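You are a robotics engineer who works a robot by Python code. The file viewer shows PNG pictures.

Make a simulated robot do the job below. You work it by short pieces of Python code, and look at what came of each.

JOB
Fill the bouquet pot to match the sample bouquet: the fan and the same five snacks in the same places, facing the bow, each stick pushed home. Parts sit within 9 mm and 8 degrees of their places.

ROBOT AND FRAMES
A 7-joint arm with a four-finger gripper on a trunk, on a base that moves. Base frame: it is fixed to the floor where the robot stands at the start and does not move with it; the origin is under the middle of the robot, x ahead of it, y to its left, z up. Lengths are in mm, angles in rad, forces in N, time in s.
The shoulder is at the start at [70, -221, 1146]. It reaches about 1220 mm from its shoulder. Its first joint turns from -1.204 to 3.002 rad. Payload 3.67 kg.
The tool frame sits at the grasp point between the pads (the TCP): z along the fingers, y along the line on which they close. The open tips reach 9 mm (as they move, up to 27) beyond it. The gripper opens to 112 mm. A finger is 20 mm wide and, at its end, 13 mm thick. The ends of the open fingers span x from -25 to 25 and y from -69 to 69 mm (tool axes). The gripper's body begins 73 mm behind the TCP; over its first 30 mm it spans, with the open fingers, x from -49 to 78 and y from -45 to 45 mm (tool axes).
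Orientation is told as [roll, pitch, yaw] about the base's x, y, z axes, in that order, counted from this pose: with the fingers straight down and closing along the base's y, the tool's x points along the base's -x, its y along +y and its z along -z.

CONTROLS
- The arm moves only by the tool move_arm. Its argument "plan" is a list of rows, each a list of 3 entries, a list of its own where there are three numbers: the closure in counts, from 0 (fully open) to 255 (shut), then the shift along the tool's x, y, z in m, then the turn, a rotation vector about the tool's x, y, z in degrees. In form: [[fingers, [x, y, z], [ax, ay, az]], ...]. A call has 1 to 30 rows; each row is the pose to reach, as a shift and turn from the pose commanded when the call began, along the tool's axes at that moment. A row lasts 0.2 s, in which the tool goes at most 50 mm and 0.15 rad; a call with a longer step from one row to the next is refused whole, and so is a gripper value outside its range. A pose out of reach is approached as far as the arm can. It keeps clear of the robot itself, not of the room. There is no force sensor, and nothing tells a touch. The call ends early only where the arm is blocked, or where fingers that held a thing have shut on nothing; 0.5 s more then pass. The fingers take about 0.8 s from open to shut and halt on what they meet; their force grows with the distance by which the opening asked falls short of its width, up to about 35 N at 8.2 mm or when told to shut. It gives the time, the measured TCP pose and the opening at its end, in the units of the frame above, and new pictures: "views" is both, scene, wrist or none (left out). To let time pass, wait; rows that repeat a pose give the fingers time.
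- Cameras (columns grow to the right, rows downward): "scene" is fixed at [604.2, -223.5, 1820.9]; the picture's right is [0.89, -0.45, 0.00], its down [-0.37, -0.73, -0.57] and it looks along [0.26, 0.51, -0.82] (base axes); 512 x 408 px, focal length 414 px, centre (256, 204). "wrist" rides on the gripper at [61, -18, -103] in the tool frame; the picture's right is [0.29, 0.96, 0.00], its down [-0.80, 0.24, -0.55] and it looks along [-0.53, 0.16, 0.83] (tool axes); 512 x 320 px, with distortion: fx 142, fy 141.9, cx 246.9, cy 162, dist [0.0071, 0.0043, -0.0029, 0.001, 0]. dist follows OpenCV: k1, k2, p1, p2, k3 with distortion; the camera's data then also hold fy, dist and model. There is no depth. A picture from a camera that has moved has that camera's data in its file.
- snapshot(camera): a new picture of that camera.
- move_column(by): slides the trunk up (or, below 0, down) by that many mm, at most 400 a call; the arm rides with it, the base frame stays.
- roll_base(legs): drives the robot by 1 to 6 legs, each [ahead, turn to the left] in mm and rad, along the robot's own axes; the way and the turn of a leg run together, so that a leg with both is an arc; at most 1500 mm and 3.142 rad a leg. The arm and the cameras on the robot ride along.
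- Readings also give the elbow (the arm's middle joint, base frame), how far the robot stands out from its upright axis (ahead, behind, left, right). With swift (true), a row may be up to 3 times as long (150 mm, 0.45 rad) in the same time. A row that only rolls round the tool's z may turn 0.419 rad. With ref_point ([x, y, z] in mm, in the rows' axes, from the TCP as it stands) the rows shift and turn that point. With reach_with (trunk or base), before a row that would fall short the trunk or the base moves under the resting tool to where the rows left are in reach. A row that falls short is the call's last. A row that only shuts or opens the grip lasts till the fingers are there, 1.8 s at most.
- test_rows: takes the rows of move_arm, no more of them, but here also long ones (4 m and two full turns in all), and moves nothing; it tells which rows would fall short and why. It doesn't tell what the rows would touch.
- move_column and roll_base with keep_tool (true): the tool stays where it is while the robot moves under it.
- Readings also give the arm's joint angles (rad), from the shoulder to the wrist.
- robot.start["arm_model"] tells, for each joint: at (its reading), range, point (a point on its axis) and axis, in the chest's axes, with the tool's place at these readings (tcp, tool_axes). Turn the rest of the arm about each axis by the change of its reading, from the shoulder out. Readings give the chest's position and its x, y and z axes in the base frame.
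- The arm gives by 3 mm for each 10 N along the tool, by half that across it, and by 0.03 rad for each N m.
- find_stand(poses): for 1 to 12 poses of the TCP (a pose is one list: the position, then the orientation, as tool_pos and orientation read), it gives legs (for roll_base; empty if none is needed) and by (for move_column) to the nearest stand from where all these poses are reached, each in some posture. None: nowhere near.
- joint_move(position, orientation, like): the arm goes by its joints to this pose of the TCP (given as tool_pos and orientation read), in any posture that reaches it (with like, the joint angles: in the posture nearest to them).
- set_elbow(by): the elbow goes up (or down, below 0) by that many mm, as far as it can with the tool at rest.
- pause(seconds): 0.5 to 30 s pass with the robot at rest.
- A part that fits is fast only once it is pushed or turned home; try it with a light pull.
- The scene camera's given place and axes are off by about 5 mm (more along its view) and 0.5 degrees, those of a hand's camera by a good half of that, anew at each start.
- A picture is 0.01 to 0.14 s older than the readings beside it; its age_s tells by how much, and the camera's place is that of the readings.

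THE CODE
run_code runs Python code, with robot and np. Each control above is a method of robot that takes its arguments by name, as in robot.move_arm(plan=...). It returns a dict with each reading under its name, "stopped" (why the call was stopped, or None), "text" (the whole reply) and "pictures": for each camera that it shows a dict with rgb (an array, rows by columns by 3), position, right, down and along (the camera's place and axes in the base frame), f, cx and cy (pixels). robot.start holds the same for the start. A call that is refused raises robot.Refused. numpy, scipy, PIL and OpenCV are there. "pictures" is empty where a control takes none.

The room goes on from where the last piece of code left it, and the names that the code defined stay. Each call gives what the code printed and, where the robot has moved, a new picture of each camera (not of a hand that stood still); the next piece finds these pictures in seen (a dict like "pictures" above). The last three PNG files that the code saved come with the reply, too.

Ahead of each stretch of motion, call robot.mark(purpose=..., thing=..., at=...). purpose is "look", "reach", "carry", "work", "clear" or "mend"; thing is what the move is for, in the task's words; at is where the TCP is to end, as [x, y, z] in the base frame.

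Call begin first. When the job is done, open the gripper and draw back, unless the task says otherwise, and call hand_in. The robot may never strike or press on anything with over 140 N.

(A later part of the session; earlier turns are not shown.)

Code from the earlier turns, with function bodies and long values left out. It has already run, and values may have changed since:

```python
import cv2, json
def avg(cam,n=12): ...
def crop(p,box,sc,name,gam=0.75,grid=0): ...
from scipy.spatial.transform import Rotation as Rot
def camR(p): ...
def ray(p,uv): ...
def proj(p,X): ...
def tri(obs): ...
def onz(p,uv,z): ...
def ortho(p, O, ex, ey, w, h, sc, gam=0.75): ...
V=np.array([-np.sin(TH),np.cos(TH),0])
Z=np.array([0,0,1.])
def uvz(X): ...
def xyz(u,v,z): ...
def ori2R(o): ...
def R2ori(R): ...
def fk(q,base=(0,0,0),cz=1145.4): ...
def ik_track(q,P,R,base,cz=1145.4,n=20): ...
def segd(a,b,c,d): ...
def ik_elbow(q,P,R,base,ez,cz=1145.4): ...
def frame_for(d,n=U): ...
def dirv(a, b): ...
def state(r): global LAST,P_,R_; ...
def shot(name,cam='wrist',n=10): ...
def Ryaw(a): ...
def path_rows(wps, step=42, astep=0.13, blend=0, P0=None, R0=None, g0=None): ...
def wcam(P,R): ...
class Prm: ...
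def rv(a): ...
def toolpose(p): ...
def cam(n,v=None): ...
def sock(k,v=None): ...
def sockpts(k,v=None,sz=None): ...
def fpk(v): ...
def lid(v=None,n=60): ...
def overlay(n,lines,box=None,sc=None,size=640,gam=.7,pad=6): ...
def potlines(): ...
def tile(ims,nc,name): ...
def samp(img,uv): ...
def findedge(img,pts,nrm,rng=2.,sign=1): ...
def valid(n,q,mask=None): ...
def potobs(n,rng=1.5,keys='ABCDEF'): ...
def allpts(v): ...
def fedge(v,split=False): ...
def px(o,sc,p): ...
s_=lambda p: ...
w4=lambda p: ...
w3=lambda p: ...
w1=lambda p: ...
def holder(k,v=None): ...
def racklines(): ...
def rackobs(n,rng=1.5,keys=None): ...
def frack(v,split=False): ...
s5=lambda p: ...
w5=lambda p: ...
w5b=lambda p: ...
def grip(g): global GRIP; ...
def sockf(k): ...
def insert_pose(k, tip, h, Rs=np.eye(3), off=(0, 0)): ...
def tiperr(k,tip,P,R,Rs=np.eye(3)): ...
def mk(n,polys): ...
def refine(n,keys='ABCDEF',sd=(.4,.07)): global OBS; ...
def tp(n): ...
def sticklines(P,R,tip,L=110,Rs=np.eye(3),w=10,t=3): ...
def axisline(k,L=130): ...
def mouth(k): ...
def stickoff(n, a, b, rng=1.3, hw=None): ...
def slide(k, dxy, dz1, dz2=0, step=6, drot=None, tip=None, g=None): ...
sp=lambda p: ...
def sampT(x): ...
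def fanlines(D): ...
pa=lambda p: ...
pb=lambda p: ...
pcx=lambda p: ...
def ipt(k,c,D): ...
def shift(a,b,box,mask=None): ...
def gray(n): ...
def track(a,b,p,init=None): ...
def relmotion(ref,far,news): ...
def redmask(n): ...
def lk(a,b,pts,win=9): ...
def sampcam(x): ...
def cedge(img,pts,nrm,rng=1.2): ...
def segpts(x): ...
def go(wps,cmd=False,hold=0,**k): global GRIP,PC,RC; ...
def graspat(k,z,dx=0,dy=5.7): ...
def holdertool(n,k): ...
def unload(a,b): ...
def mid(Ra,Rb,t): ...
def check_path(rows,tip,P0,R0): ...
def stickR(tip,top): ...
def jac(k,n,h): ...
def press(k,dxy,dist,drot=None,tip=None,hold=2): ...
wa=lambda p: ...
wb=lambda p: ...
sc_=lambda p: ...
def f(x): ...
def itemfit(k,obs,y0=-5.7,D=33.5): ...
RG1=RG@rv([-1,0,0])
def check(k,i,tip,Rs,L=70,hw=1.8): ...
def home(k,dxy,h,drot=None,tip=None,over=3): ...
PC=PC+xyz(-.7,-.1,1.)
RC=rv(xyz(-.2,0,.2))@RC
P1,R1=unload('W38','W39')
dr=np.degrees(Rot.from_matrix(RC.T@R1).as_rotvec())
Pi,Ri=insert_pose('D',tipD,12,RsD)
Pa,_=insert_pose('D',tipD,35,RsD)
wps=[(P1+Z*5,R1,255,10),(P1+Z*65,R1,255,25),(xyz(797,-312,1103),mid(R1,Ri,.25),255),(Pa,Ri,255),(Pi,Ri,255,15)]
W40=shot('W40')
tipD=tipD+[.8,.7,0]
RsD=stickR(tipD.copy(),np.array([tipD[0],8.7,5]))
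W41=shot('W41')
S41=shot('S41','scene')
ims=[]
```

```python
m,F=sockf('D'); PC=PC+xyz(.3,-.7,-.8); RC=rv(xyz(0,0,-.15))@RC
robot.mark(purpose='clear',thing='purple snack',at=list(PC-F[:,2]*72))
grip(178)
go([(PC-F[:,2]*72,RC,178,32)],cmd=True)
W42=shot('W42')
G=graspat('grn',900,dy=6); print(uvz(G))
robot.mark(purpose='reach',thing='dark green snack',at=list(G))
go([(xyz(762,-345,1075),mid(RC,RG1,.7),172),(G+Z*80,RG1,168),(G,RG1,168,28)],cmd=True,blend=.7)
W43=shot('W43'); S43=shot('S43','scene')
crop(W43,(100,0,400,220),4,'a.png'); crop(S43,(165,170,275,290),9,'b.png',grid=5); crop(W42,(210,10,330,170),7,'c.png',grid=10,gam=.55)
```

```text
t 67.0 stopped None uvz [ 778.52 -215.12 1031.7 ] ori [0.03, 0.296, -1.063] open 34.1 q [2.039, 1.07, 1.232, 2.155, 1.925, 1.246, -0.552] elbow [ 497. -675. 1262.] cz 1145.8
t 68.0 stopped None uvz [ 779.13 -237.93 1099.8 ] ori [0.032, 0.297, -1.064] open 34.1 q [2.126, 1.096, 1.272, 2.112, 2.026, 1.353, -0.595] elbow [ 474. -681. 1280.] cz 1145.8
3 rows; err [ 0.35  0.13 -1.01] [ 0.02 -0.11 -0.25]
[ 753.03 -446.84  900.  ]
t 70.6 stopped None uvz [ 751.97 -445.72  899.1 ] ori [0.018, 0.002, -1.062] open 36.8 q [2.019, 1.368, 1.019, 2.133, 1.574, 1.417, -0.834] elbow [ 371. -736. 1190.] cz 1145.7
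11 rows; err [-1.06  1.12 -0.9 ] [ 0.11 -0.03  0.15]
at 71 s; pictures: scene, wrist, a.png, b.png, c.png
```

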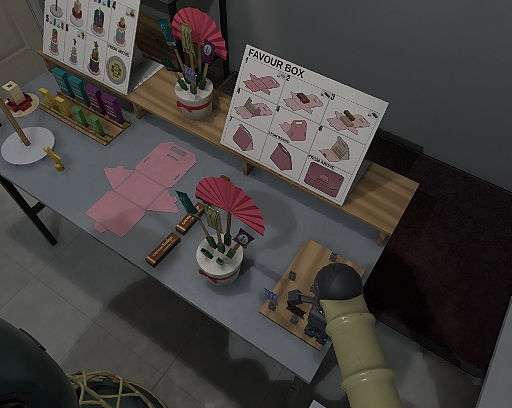

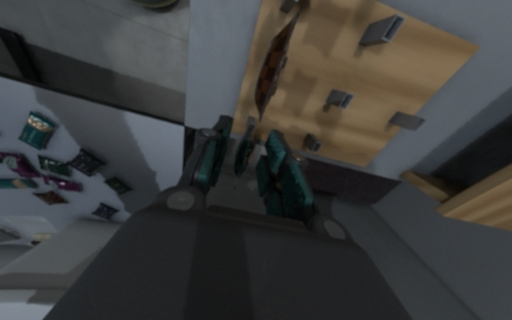

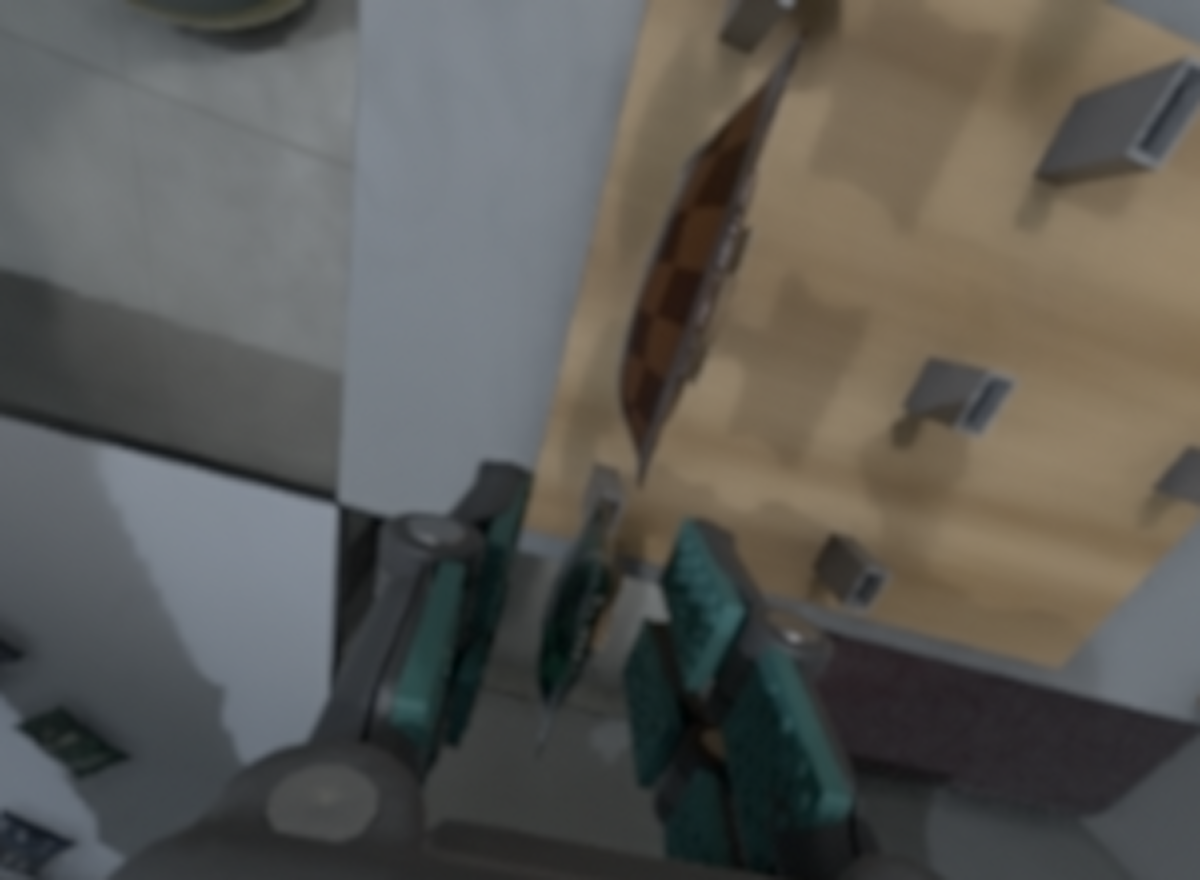

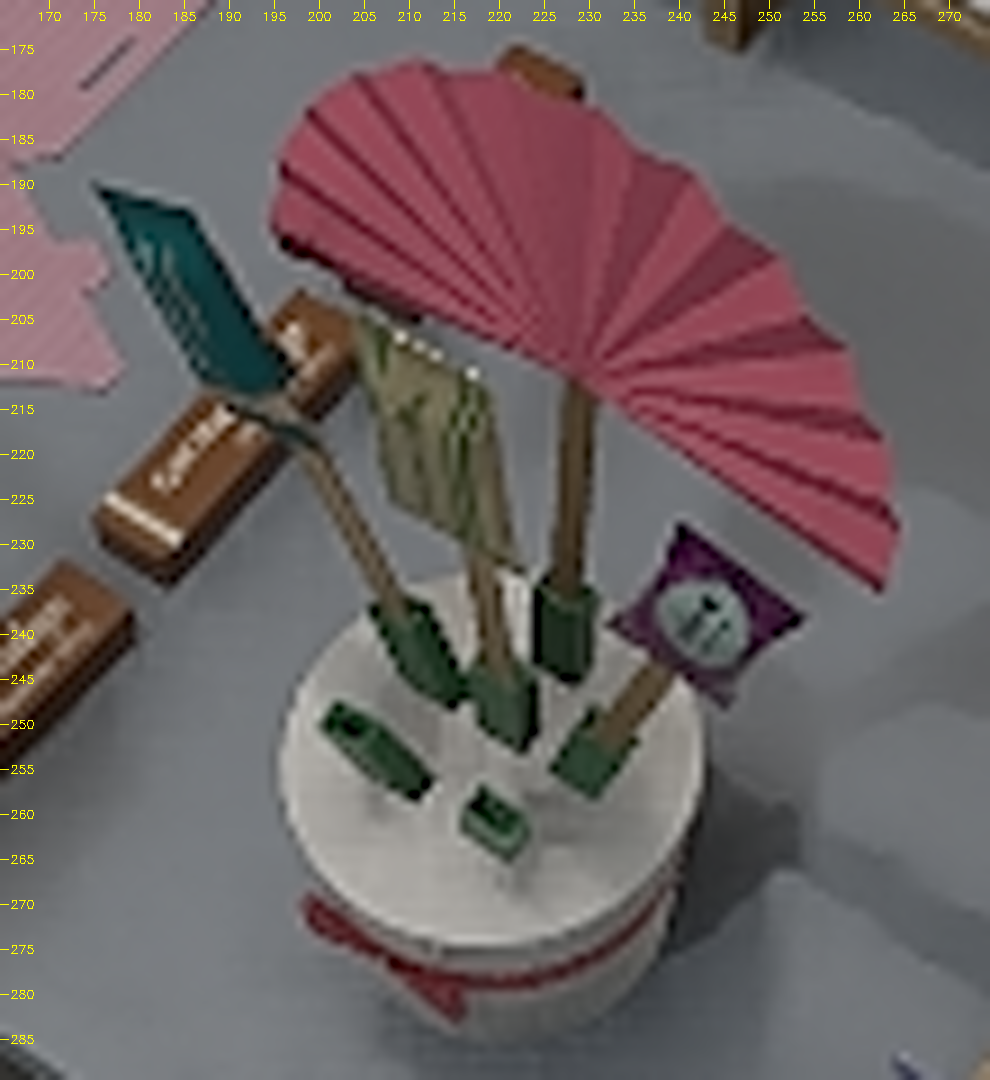

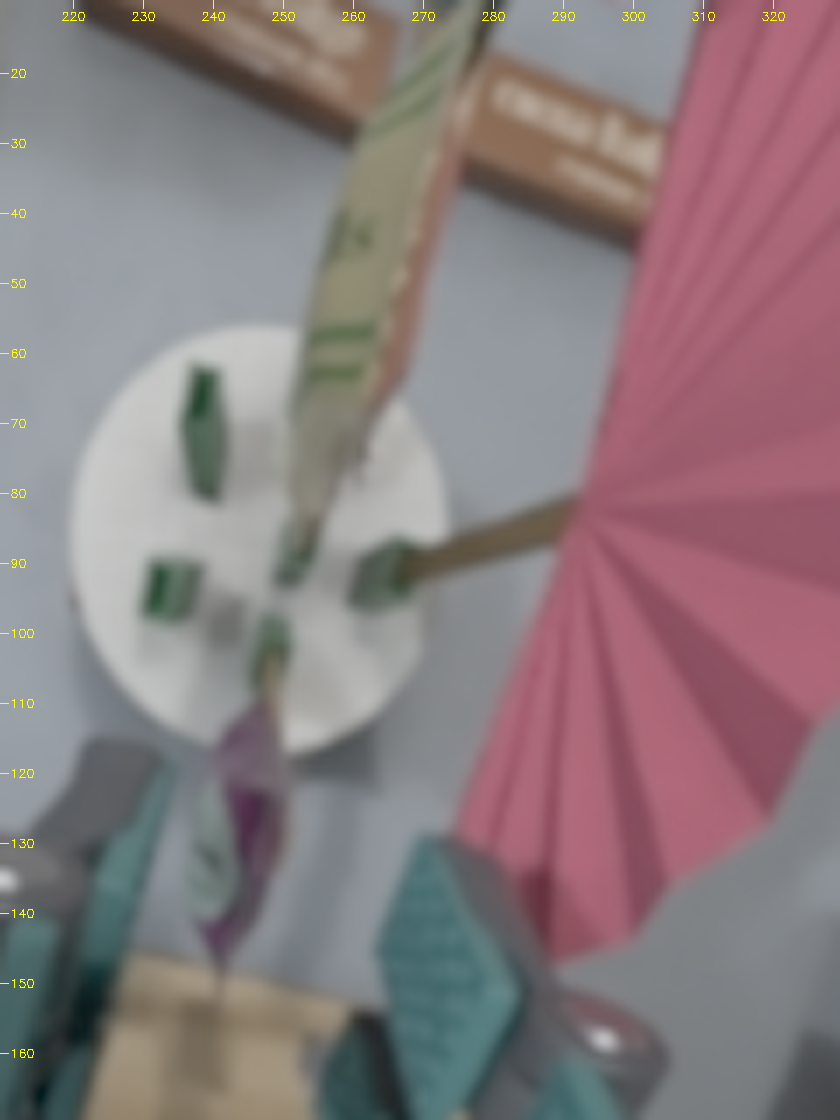

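```python
grip(255)
W44=shot('W44')
tipE=holdertool('W44','grn'); P1,R1=unload('W43','W44'); dr=np.degrees(Rot.from_matrix(RC.T@R1).as_rotvec()); print('load turn',dr)
tile([crop(W43,(210,100,290,200),8,None,gam=.5),crop(W44,(210,100,290,200),8,None,gam=.5)],2,'c.png')
assert 6<LAST['opening']<26 and np.abs(dr).max()<1.5
tipE[1]+=dr[0]*3; RsE=stickR(tipE.copy(),np.array([tipE[0],6.3,5])); print(tipE)
Pi,Ri=insert_pose('E',tipE,12,RsE); Pa,_=insert_pose('E',tipE,35,RsE); print(uvz(Pa))
wps=[(P1+Z*5,R1,255,10),(P1+Z*60,R1,255,25),(xyz(708,-415,1035),mid(R1,Ri,.15),255),(xyz(700,-300,1052),mid(R1,Ri,.4),255),(xyz(703,-150,1052),mid(R1,Ri,.8),255),(Pa,Ri,255),(Pi,Ri,255,15)]
robot.mark(purpose='carry',thing='dark green snack',at=list(insert_pose('E',tipE,-34,RsE)[0]))
go(wps,cmd=True,blend=.6)
W45=shot('W45'); S45=shot('S45','scene')
check('E',45,tipE,RsE,L=50,hw=1.2)
crop(W45,(180,60,330,200),7,'b.png',grid=10,gam=.6)
```

```text
t 71.3 stopped None uvz [ 752.92 -446.48  900.2 ] ori [0.023, 0.001, -1.063] open 13.1 q [2.021, 1.368, 1.021, 2.133, 1.573, 1.415, -0.833] elbow [ 371. -736. 1190.] cz 1146.5
tip in tool [ -0.73   2.92 111.67]
load turn [-0.23 -0.    0.08]
[ -0.73   2.22 111.67]
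[ 713.42  -81.22 1045.34]
t 75.0 stopped None uvz [ 718.86  -86.23 1024.5 ] ori [0.251, -0.239, -1.055] open 13.1 q [2.101, 0.592, 1.234, 2.313, 1.641, 1.515, 0.03] elbow [ 638. -497. 1364.] cz 1146.9
16 rows; err [0.55 0.42 0.97] [0.3  0.08 0.13]
S45 [-0.71  0.71] centre [-0.25 -0.12 -0.12  0.12  0.    0.24  0.37  0.36  0.48  0.48  0.48  0.24] width [5.45 5.68 6.16 6.14 5.88 5.86 6.09 6.07 5.81 5.79 5.78 5.28]
jac (array([ 0.28, -0.99, -0.  ]), array([ 0.79,  0.22, -0.6 ])) (array([0.42, 0.95, 0.  ]), array([-0.95,  0.4 , -0.34]))
err (array([  0.66,   0.38, -12.11]), array([ 0.01,  0.26, -0.14]))
at 75 s; pictures: scene, wrist, c.png, a.png, b.png
```

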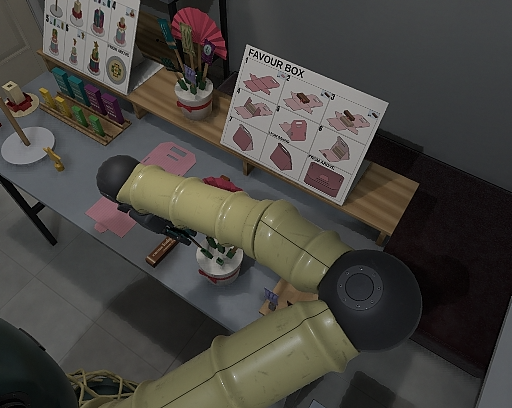

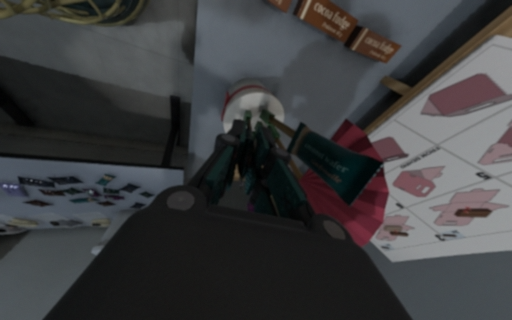

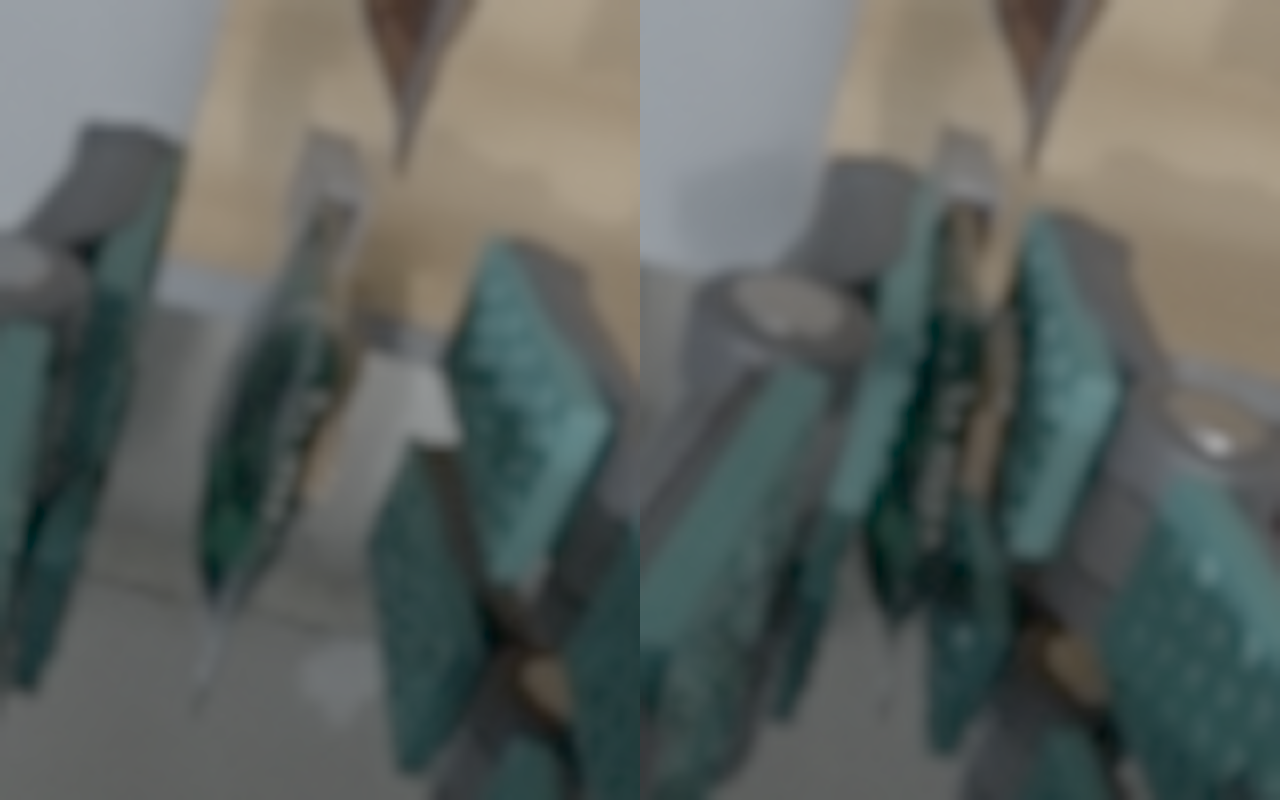

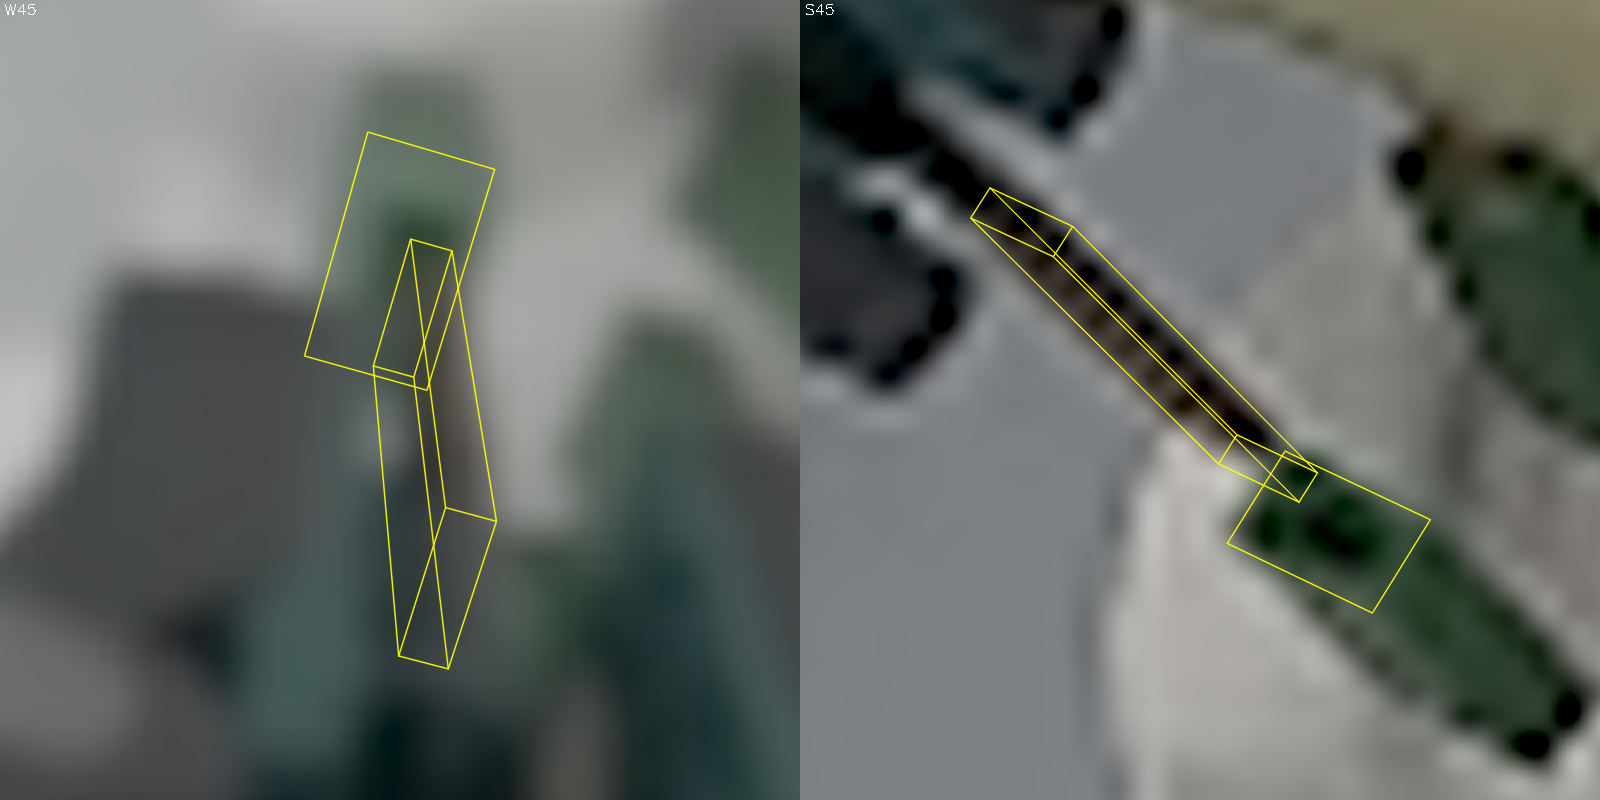

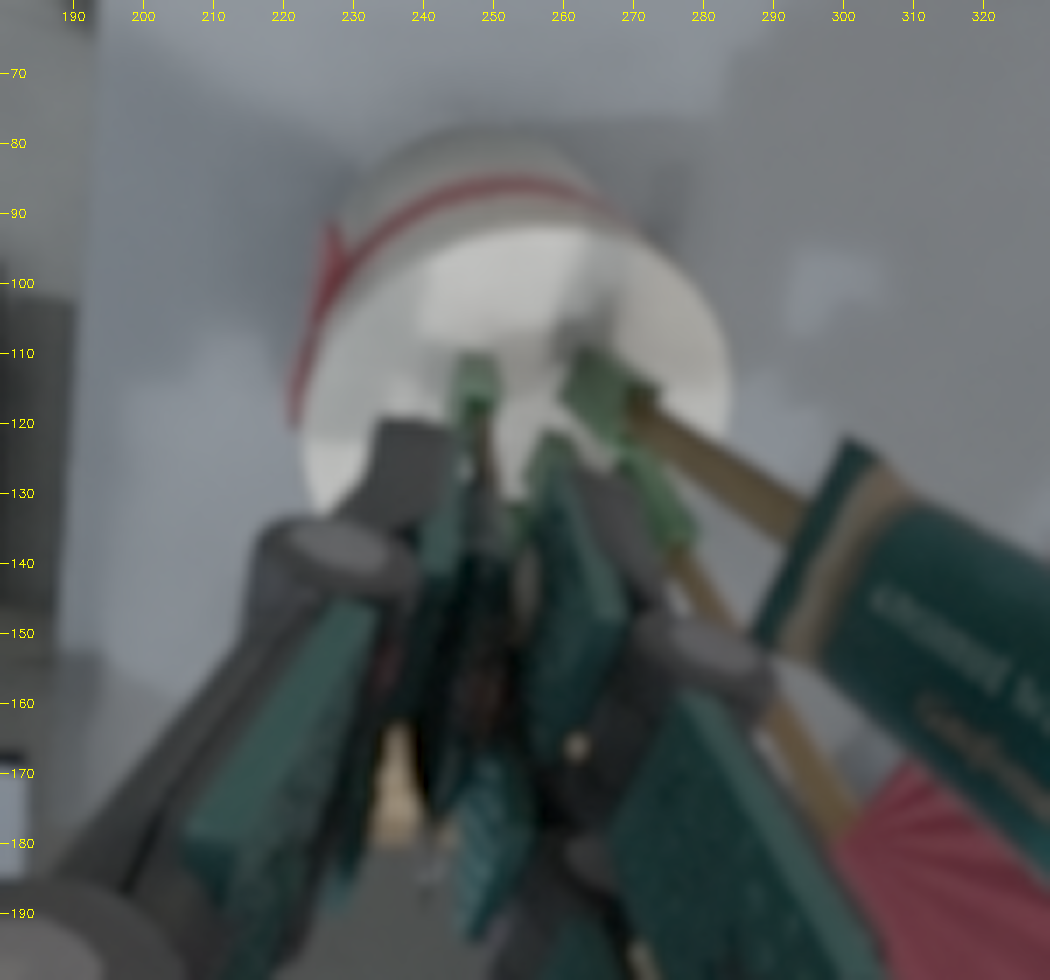

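```python
robot.mark(purpose='work',thing='dark green snack',at=list(insert_pose('E',tipE,-34,RsE)[0]))
home('E',(-.5,-.5),12.1,drot=(.4,0,0),tip=tipE)
W46=shot('W46'); S46=shot('S46','scene')
print(tiperr('E',tipE,*tp('W46'),RsE)); print('pot',shift('S0','S46',(205,256,236,282)))
tile([crop(W45,(210,80,290,190),8,None,gam=.5),crop(W46,(210,80,290,190),8,None,gam=.5)],2,'b.png'); crop(S46,(150,190,260,290),8,'a.png'); crop(W45,(270,100,410,250),7,'c.png',grid=10,gam=.5)
```

```text
t 76.9 stopped None uvz [728.17 -98.67 981.2 ] ori [0.248, -0.247, -1.062] open 13.1 q [2.047, 0.6, 1.18, 2.313, 1.553, 1.491, 0.042] elbow [ 648. -505. 1340.] cz 1146.2
9 rows; err [-0.77 -0.1   3.53] [-0.15 -0.14 -0.21]
(array([-2.32, -0.47, 33.49]), array([ 0.28, -0.15,  0.17]))
pot [0.   0.02 0.94]
at 77 s; pictures: scene, wrist, b.png, a.png, c.png
```

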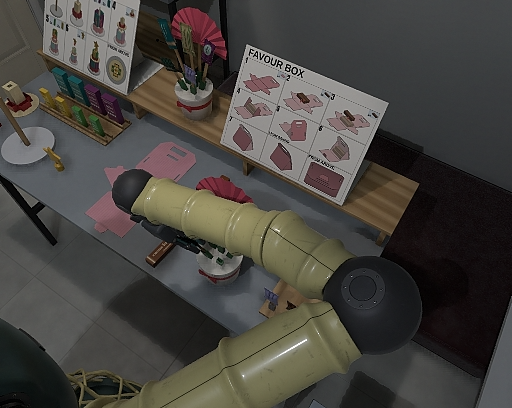

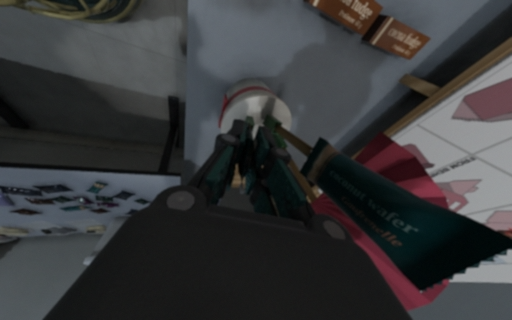

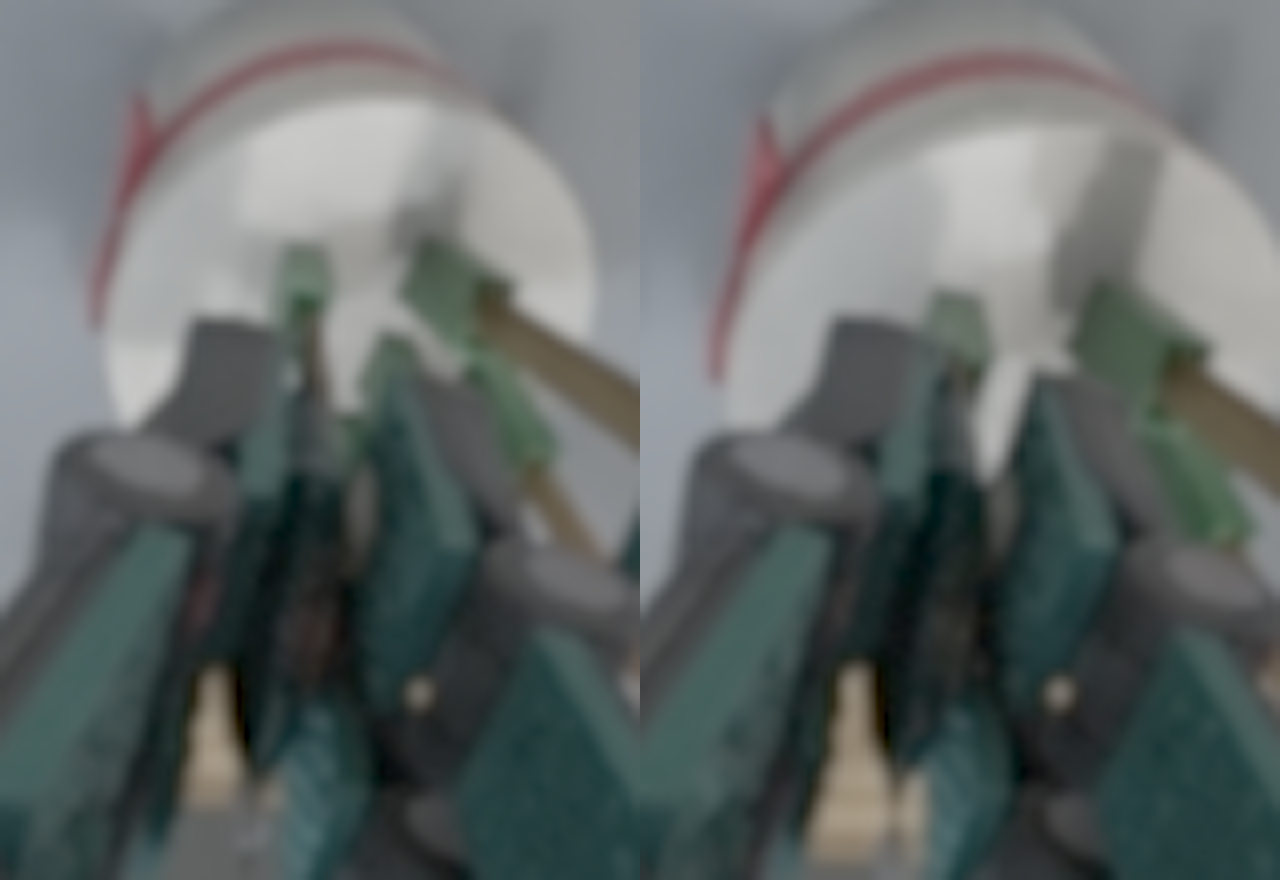

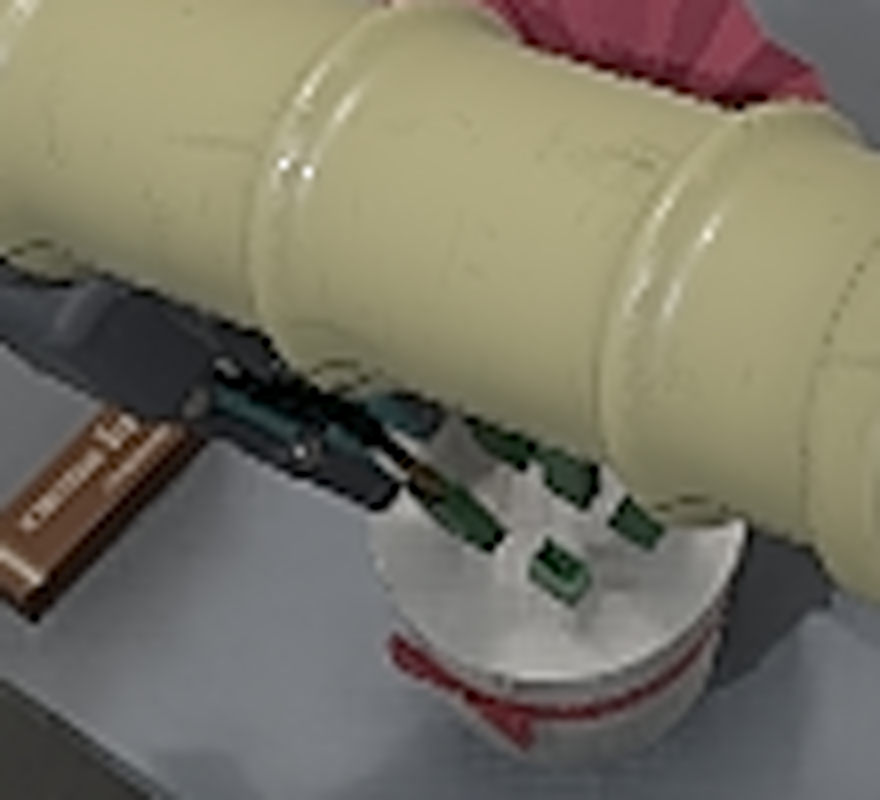

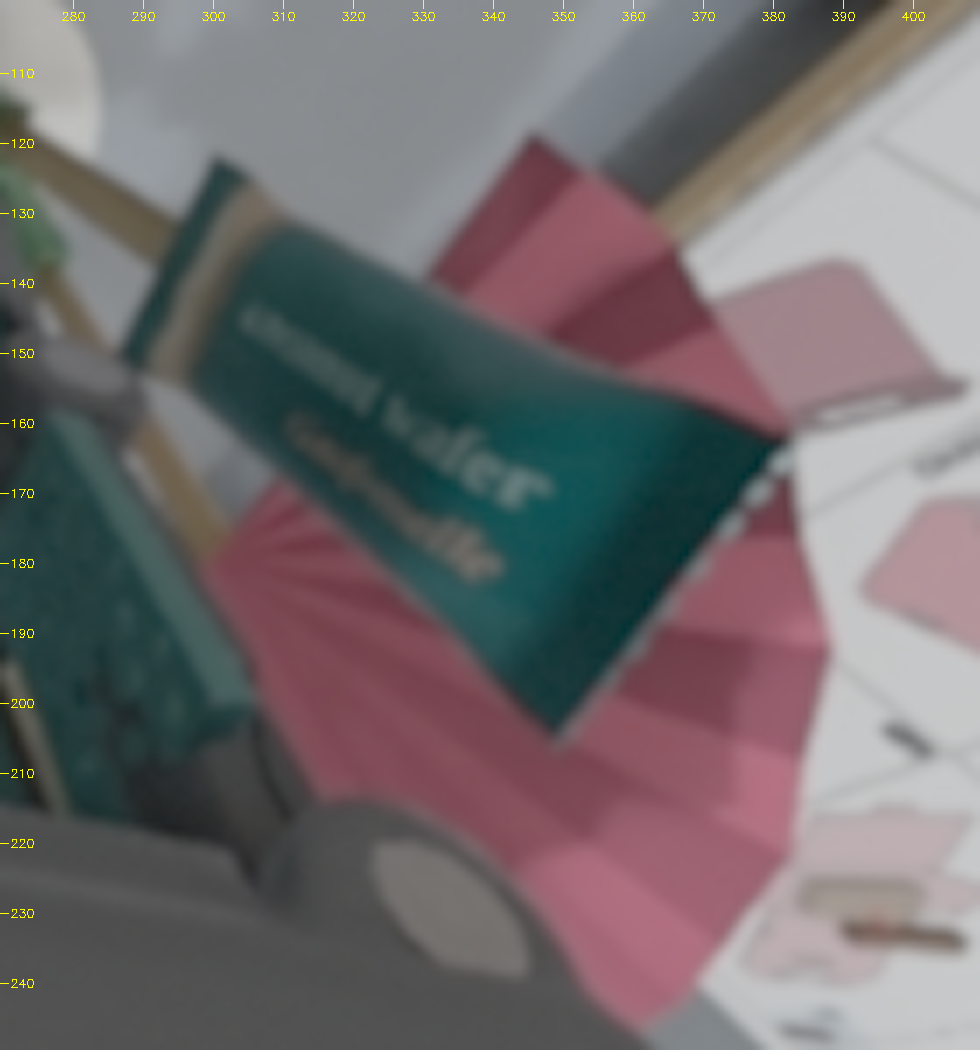

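```python
m,F=sockf('E'); PC=PC+xyz(.2,-.2,.8); RC=rv(xyz(.05,0,0))@RC
robot.mark(purpose='clear',thing='dark green snack',at=list(PC-F[:,2]*62))
grip(190)
go([(PC-F[:,2]*62,RC,190,31)],cmd=True)
W47=shot('W47')
G=graspat('lil',902,dy=6.3); print(uvz(G))
robot.mark(purpose='reach',thing='lilac snack',at=list(G))
go([(xyz(700,-170,1050),mid(RC,RG1,.3),185),(xyz(706,-300,1025),mid(RC,RG1,.85),172),(G+Z*72,RG1,166),(G,RG1,166,28)],cmd=True,blend=.7)
W48=shot('W48'); S48=shot('S48','scene')
crop(W48,(100,0,400,220),4,'a.png'); crop(S48,(165,170,275,290),9,'b.png',grid=5); crop(W47,(210,80,380,220),7,'c.png',grid=10,gam=.55)
```

```text
t 77.7 stopped None uvz [727.87 -98.39 977.9 ] ori [0.245, -0.243, -1.056] open 28.3 q [2.042, 0.602, 1.178, 2.313, 1.55, 1.485, 0.037] elbow [ 648. -502. 1338.] cz 1146.2
t 79.1 stopped None uvz [ 715.3  -84.  1034.6] ori [0.245, -0.242, -1.056] open 28.3 q [2.114, 0.592, 1.251, 2.306, 1.67, 1.529, 0.021] elbow [ 635. -498. 1368.] cz 1145.9
2 rows; err [-0.63  0.14 -2.65] [0.08 0.03 0.09]
[ 753.66 -315.77  902.  ]
t 81.7 stopped None uvz [ 754.55 -315.87  899.8 ] ori [0.016, -0.003, -1.063] open 38.2 q [1.934, 1.15, 1.093, 2.213, 1.587, 1.363, -0.545] elbow [ 475. -697. 1219.] cz 1146.6
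11 rows; err [ 0.89 -0.1  -2.2 ] [-0.17  0.08  0.09]
at 82 s; pictures: scene, wrist, a.png, b.png, c.png
```

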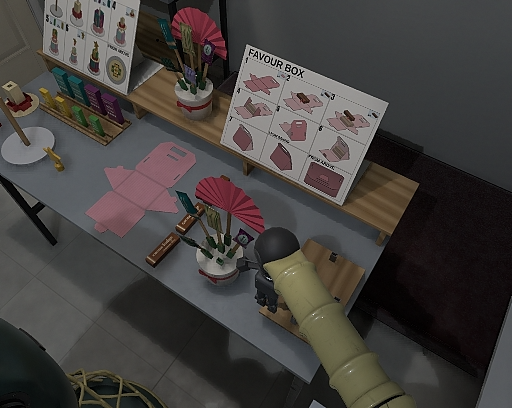

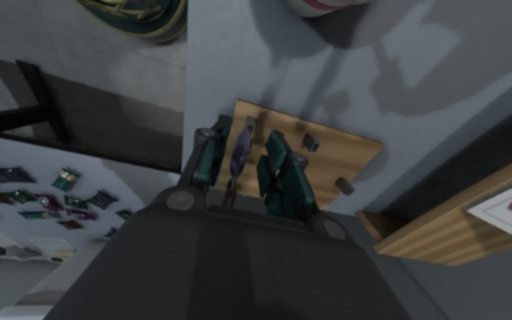

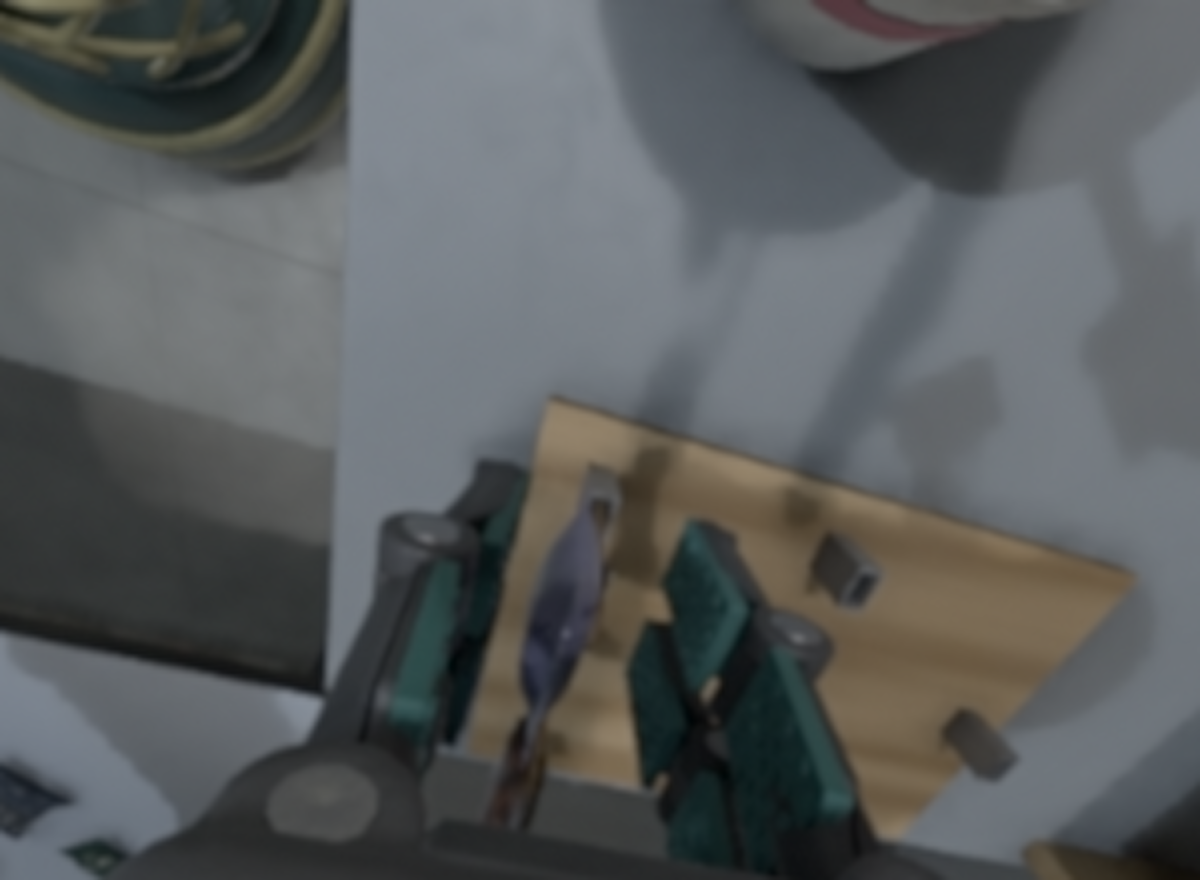

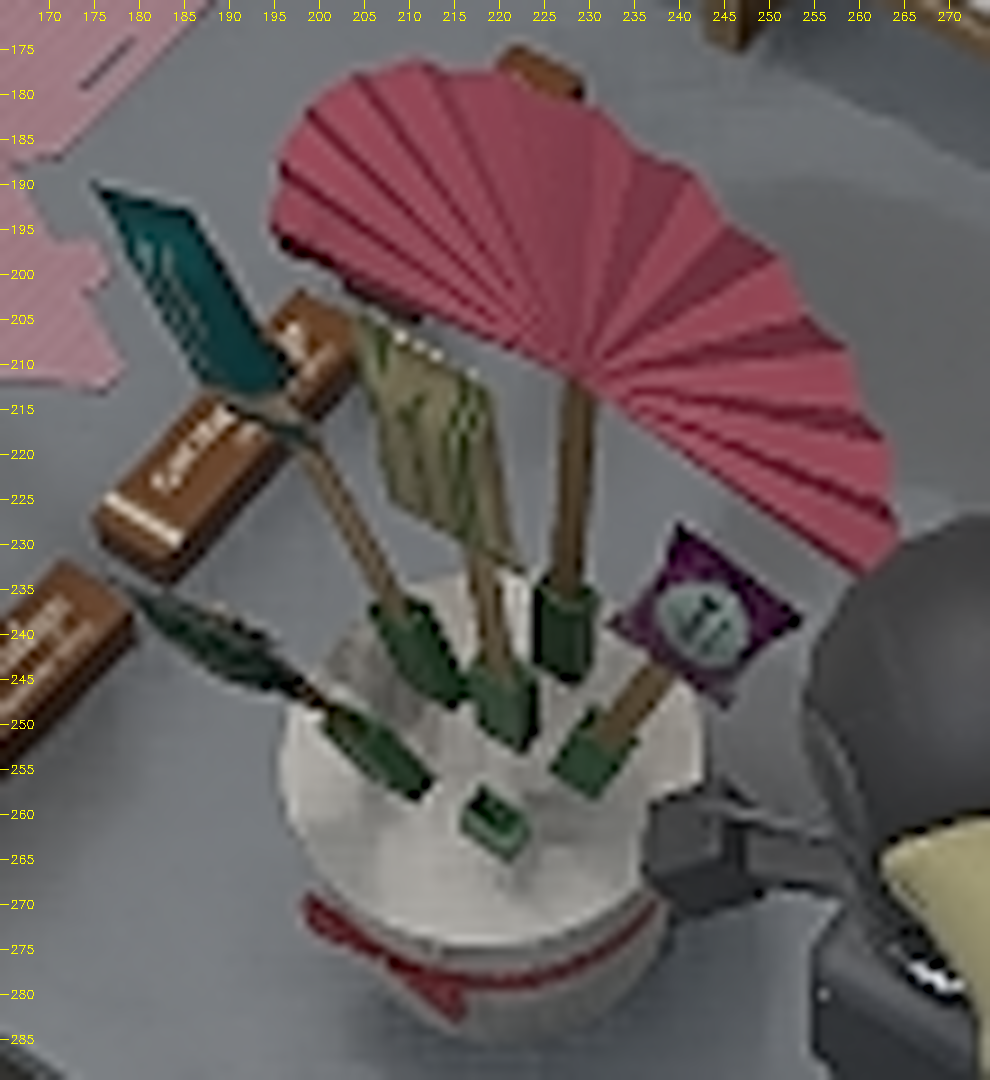

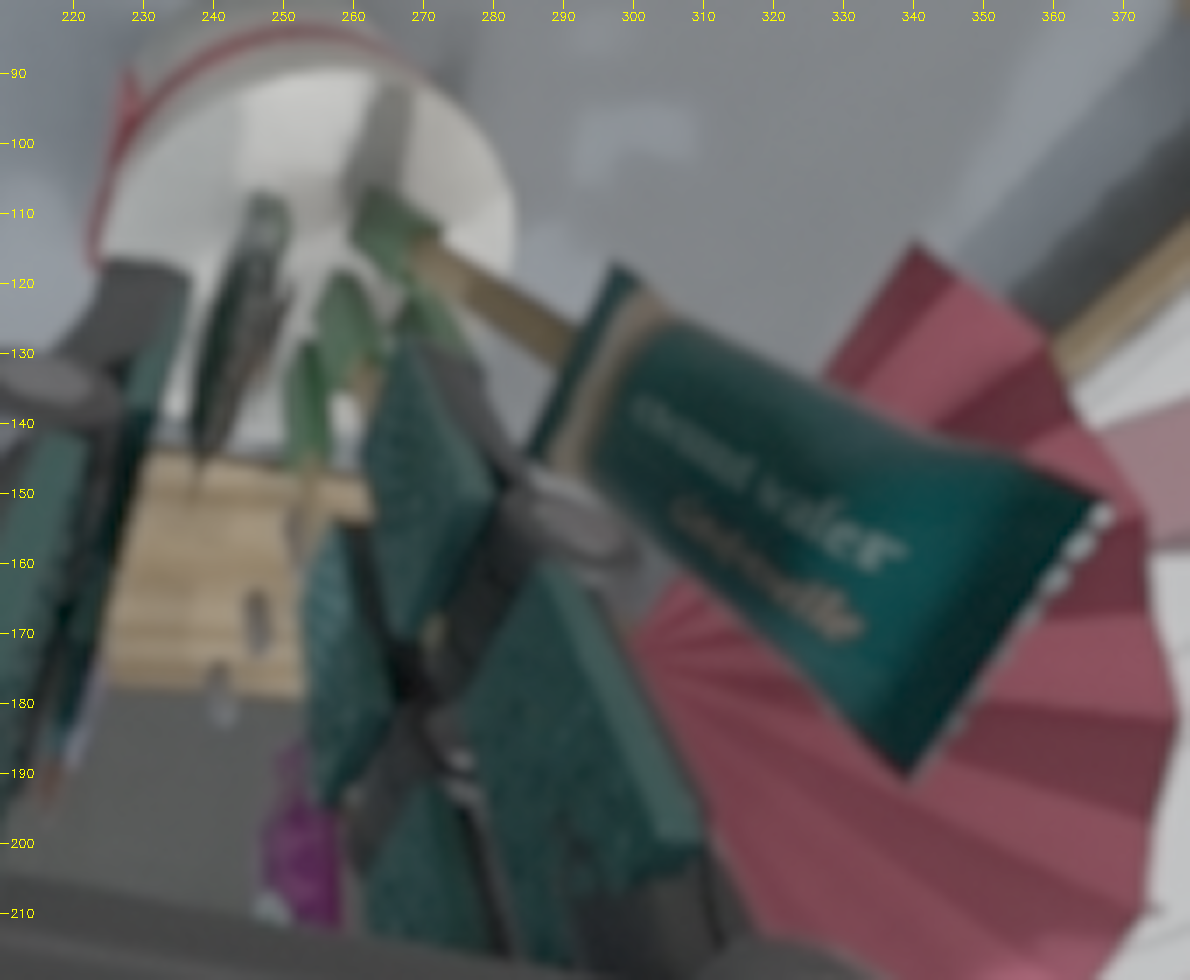

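```python
grip(255)
W49=shot('W49')
tipL=holdertool('W49','lil'); P1,R1=unload('W48','W49'); dr=np.degrees(Rot.from_matrix(RC.T@R1).as_rotvec()); print('load turn',dr)
tile([crop(W48,(210,100,290,200),8,None,gam=.5),crop(W49,(210,100,290,200),8,None,gam=.5)],2,'c.png')
assert 6<LAST['opening']<26 and np.abs(dr).max()<1.5
tipL[1]+=dr[0]*3; RsL=stickR(tipL.copy(),np.array([tipL[0],6.0,5])); print(tipL)
Pi,Ri=insert_pose('F',tipL,12,RsL); Pa,_=insert_pose('F',tipL,32,RsL); print(uvz(Pa))
wps=[(P1+Z*5,R1,255,10),(P1+Z*55,R1,255,25),(xyz(712,-300,1025),mid(R1,Ri,.4),255),(Pa,Ri,255),(Pi,Ri,255,15)]
robot.mark(purpose='carry',thing='lilac snack',at=list(insert_pose('F',tipL,-34,RsL)[0]))
go(wps,cmd=True,blend=.6)
W50=shot('W50'); S50=shot('S50','scene')
check('F',50,tipL,RsL,L=50,hw=1.8)
crop(W50,(160,0,420,220),5,'b.png',grid=10,gam=.6)
```

```text
t 82.5 stopped None uvz [ 754.72 -315.97  900.  ] ori [0.018, -0.003, -1.063] open 15.3 q [1.934, 1.15, 1.093, 2.215, 1.585, 1.363, -0.545] elbow [ 475. -697. 1219.] cz 1146.5
tip in tool [  0.14   3.5  111.14]
load turn [-0.1  -0.02  0.01]
[  0.14   3.21 111.14]
[ 714.39 -199.71 1043.04]
t 85.0 stopped None uvz [ 716.34 -195.36 1023.1 ] ori [0.237, 0.243, -1.058] open 14.7 q [2.063, 1.119, 1.244, 2.403, 1.644, 1.196, -0.272] elbow [ 477. -689. 1257.] cz 1146.2
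10 rows; err [-2.31 -0.37 -0.97] [-0.03  0.24  0.04]
S50 [-1.   -0.03] centre [2.55 2.78 2.89 2.88 0.24 0.24 3.32 3.19 2.95 4.11 4.21 0.58] width [13.35 12.82 12.53 12.48 17.22 16.21  9.02  8.28  7.31  9.63  9.36 16.55]
jac (array([ 0.83, -0.59,  0.  ]), array([ 0.58,  0.83, -0.16])) (array([0.42, 0.95, 0.  ]), array([-0.95,  0.4 , -0.34]))
err (array([ -0.21,  -2.2 , -11.28]), array([ 0.2 , -0.04,  0.04]))
at 85 s; pictures: scene, wrist, c.png, a.png, b.png
```

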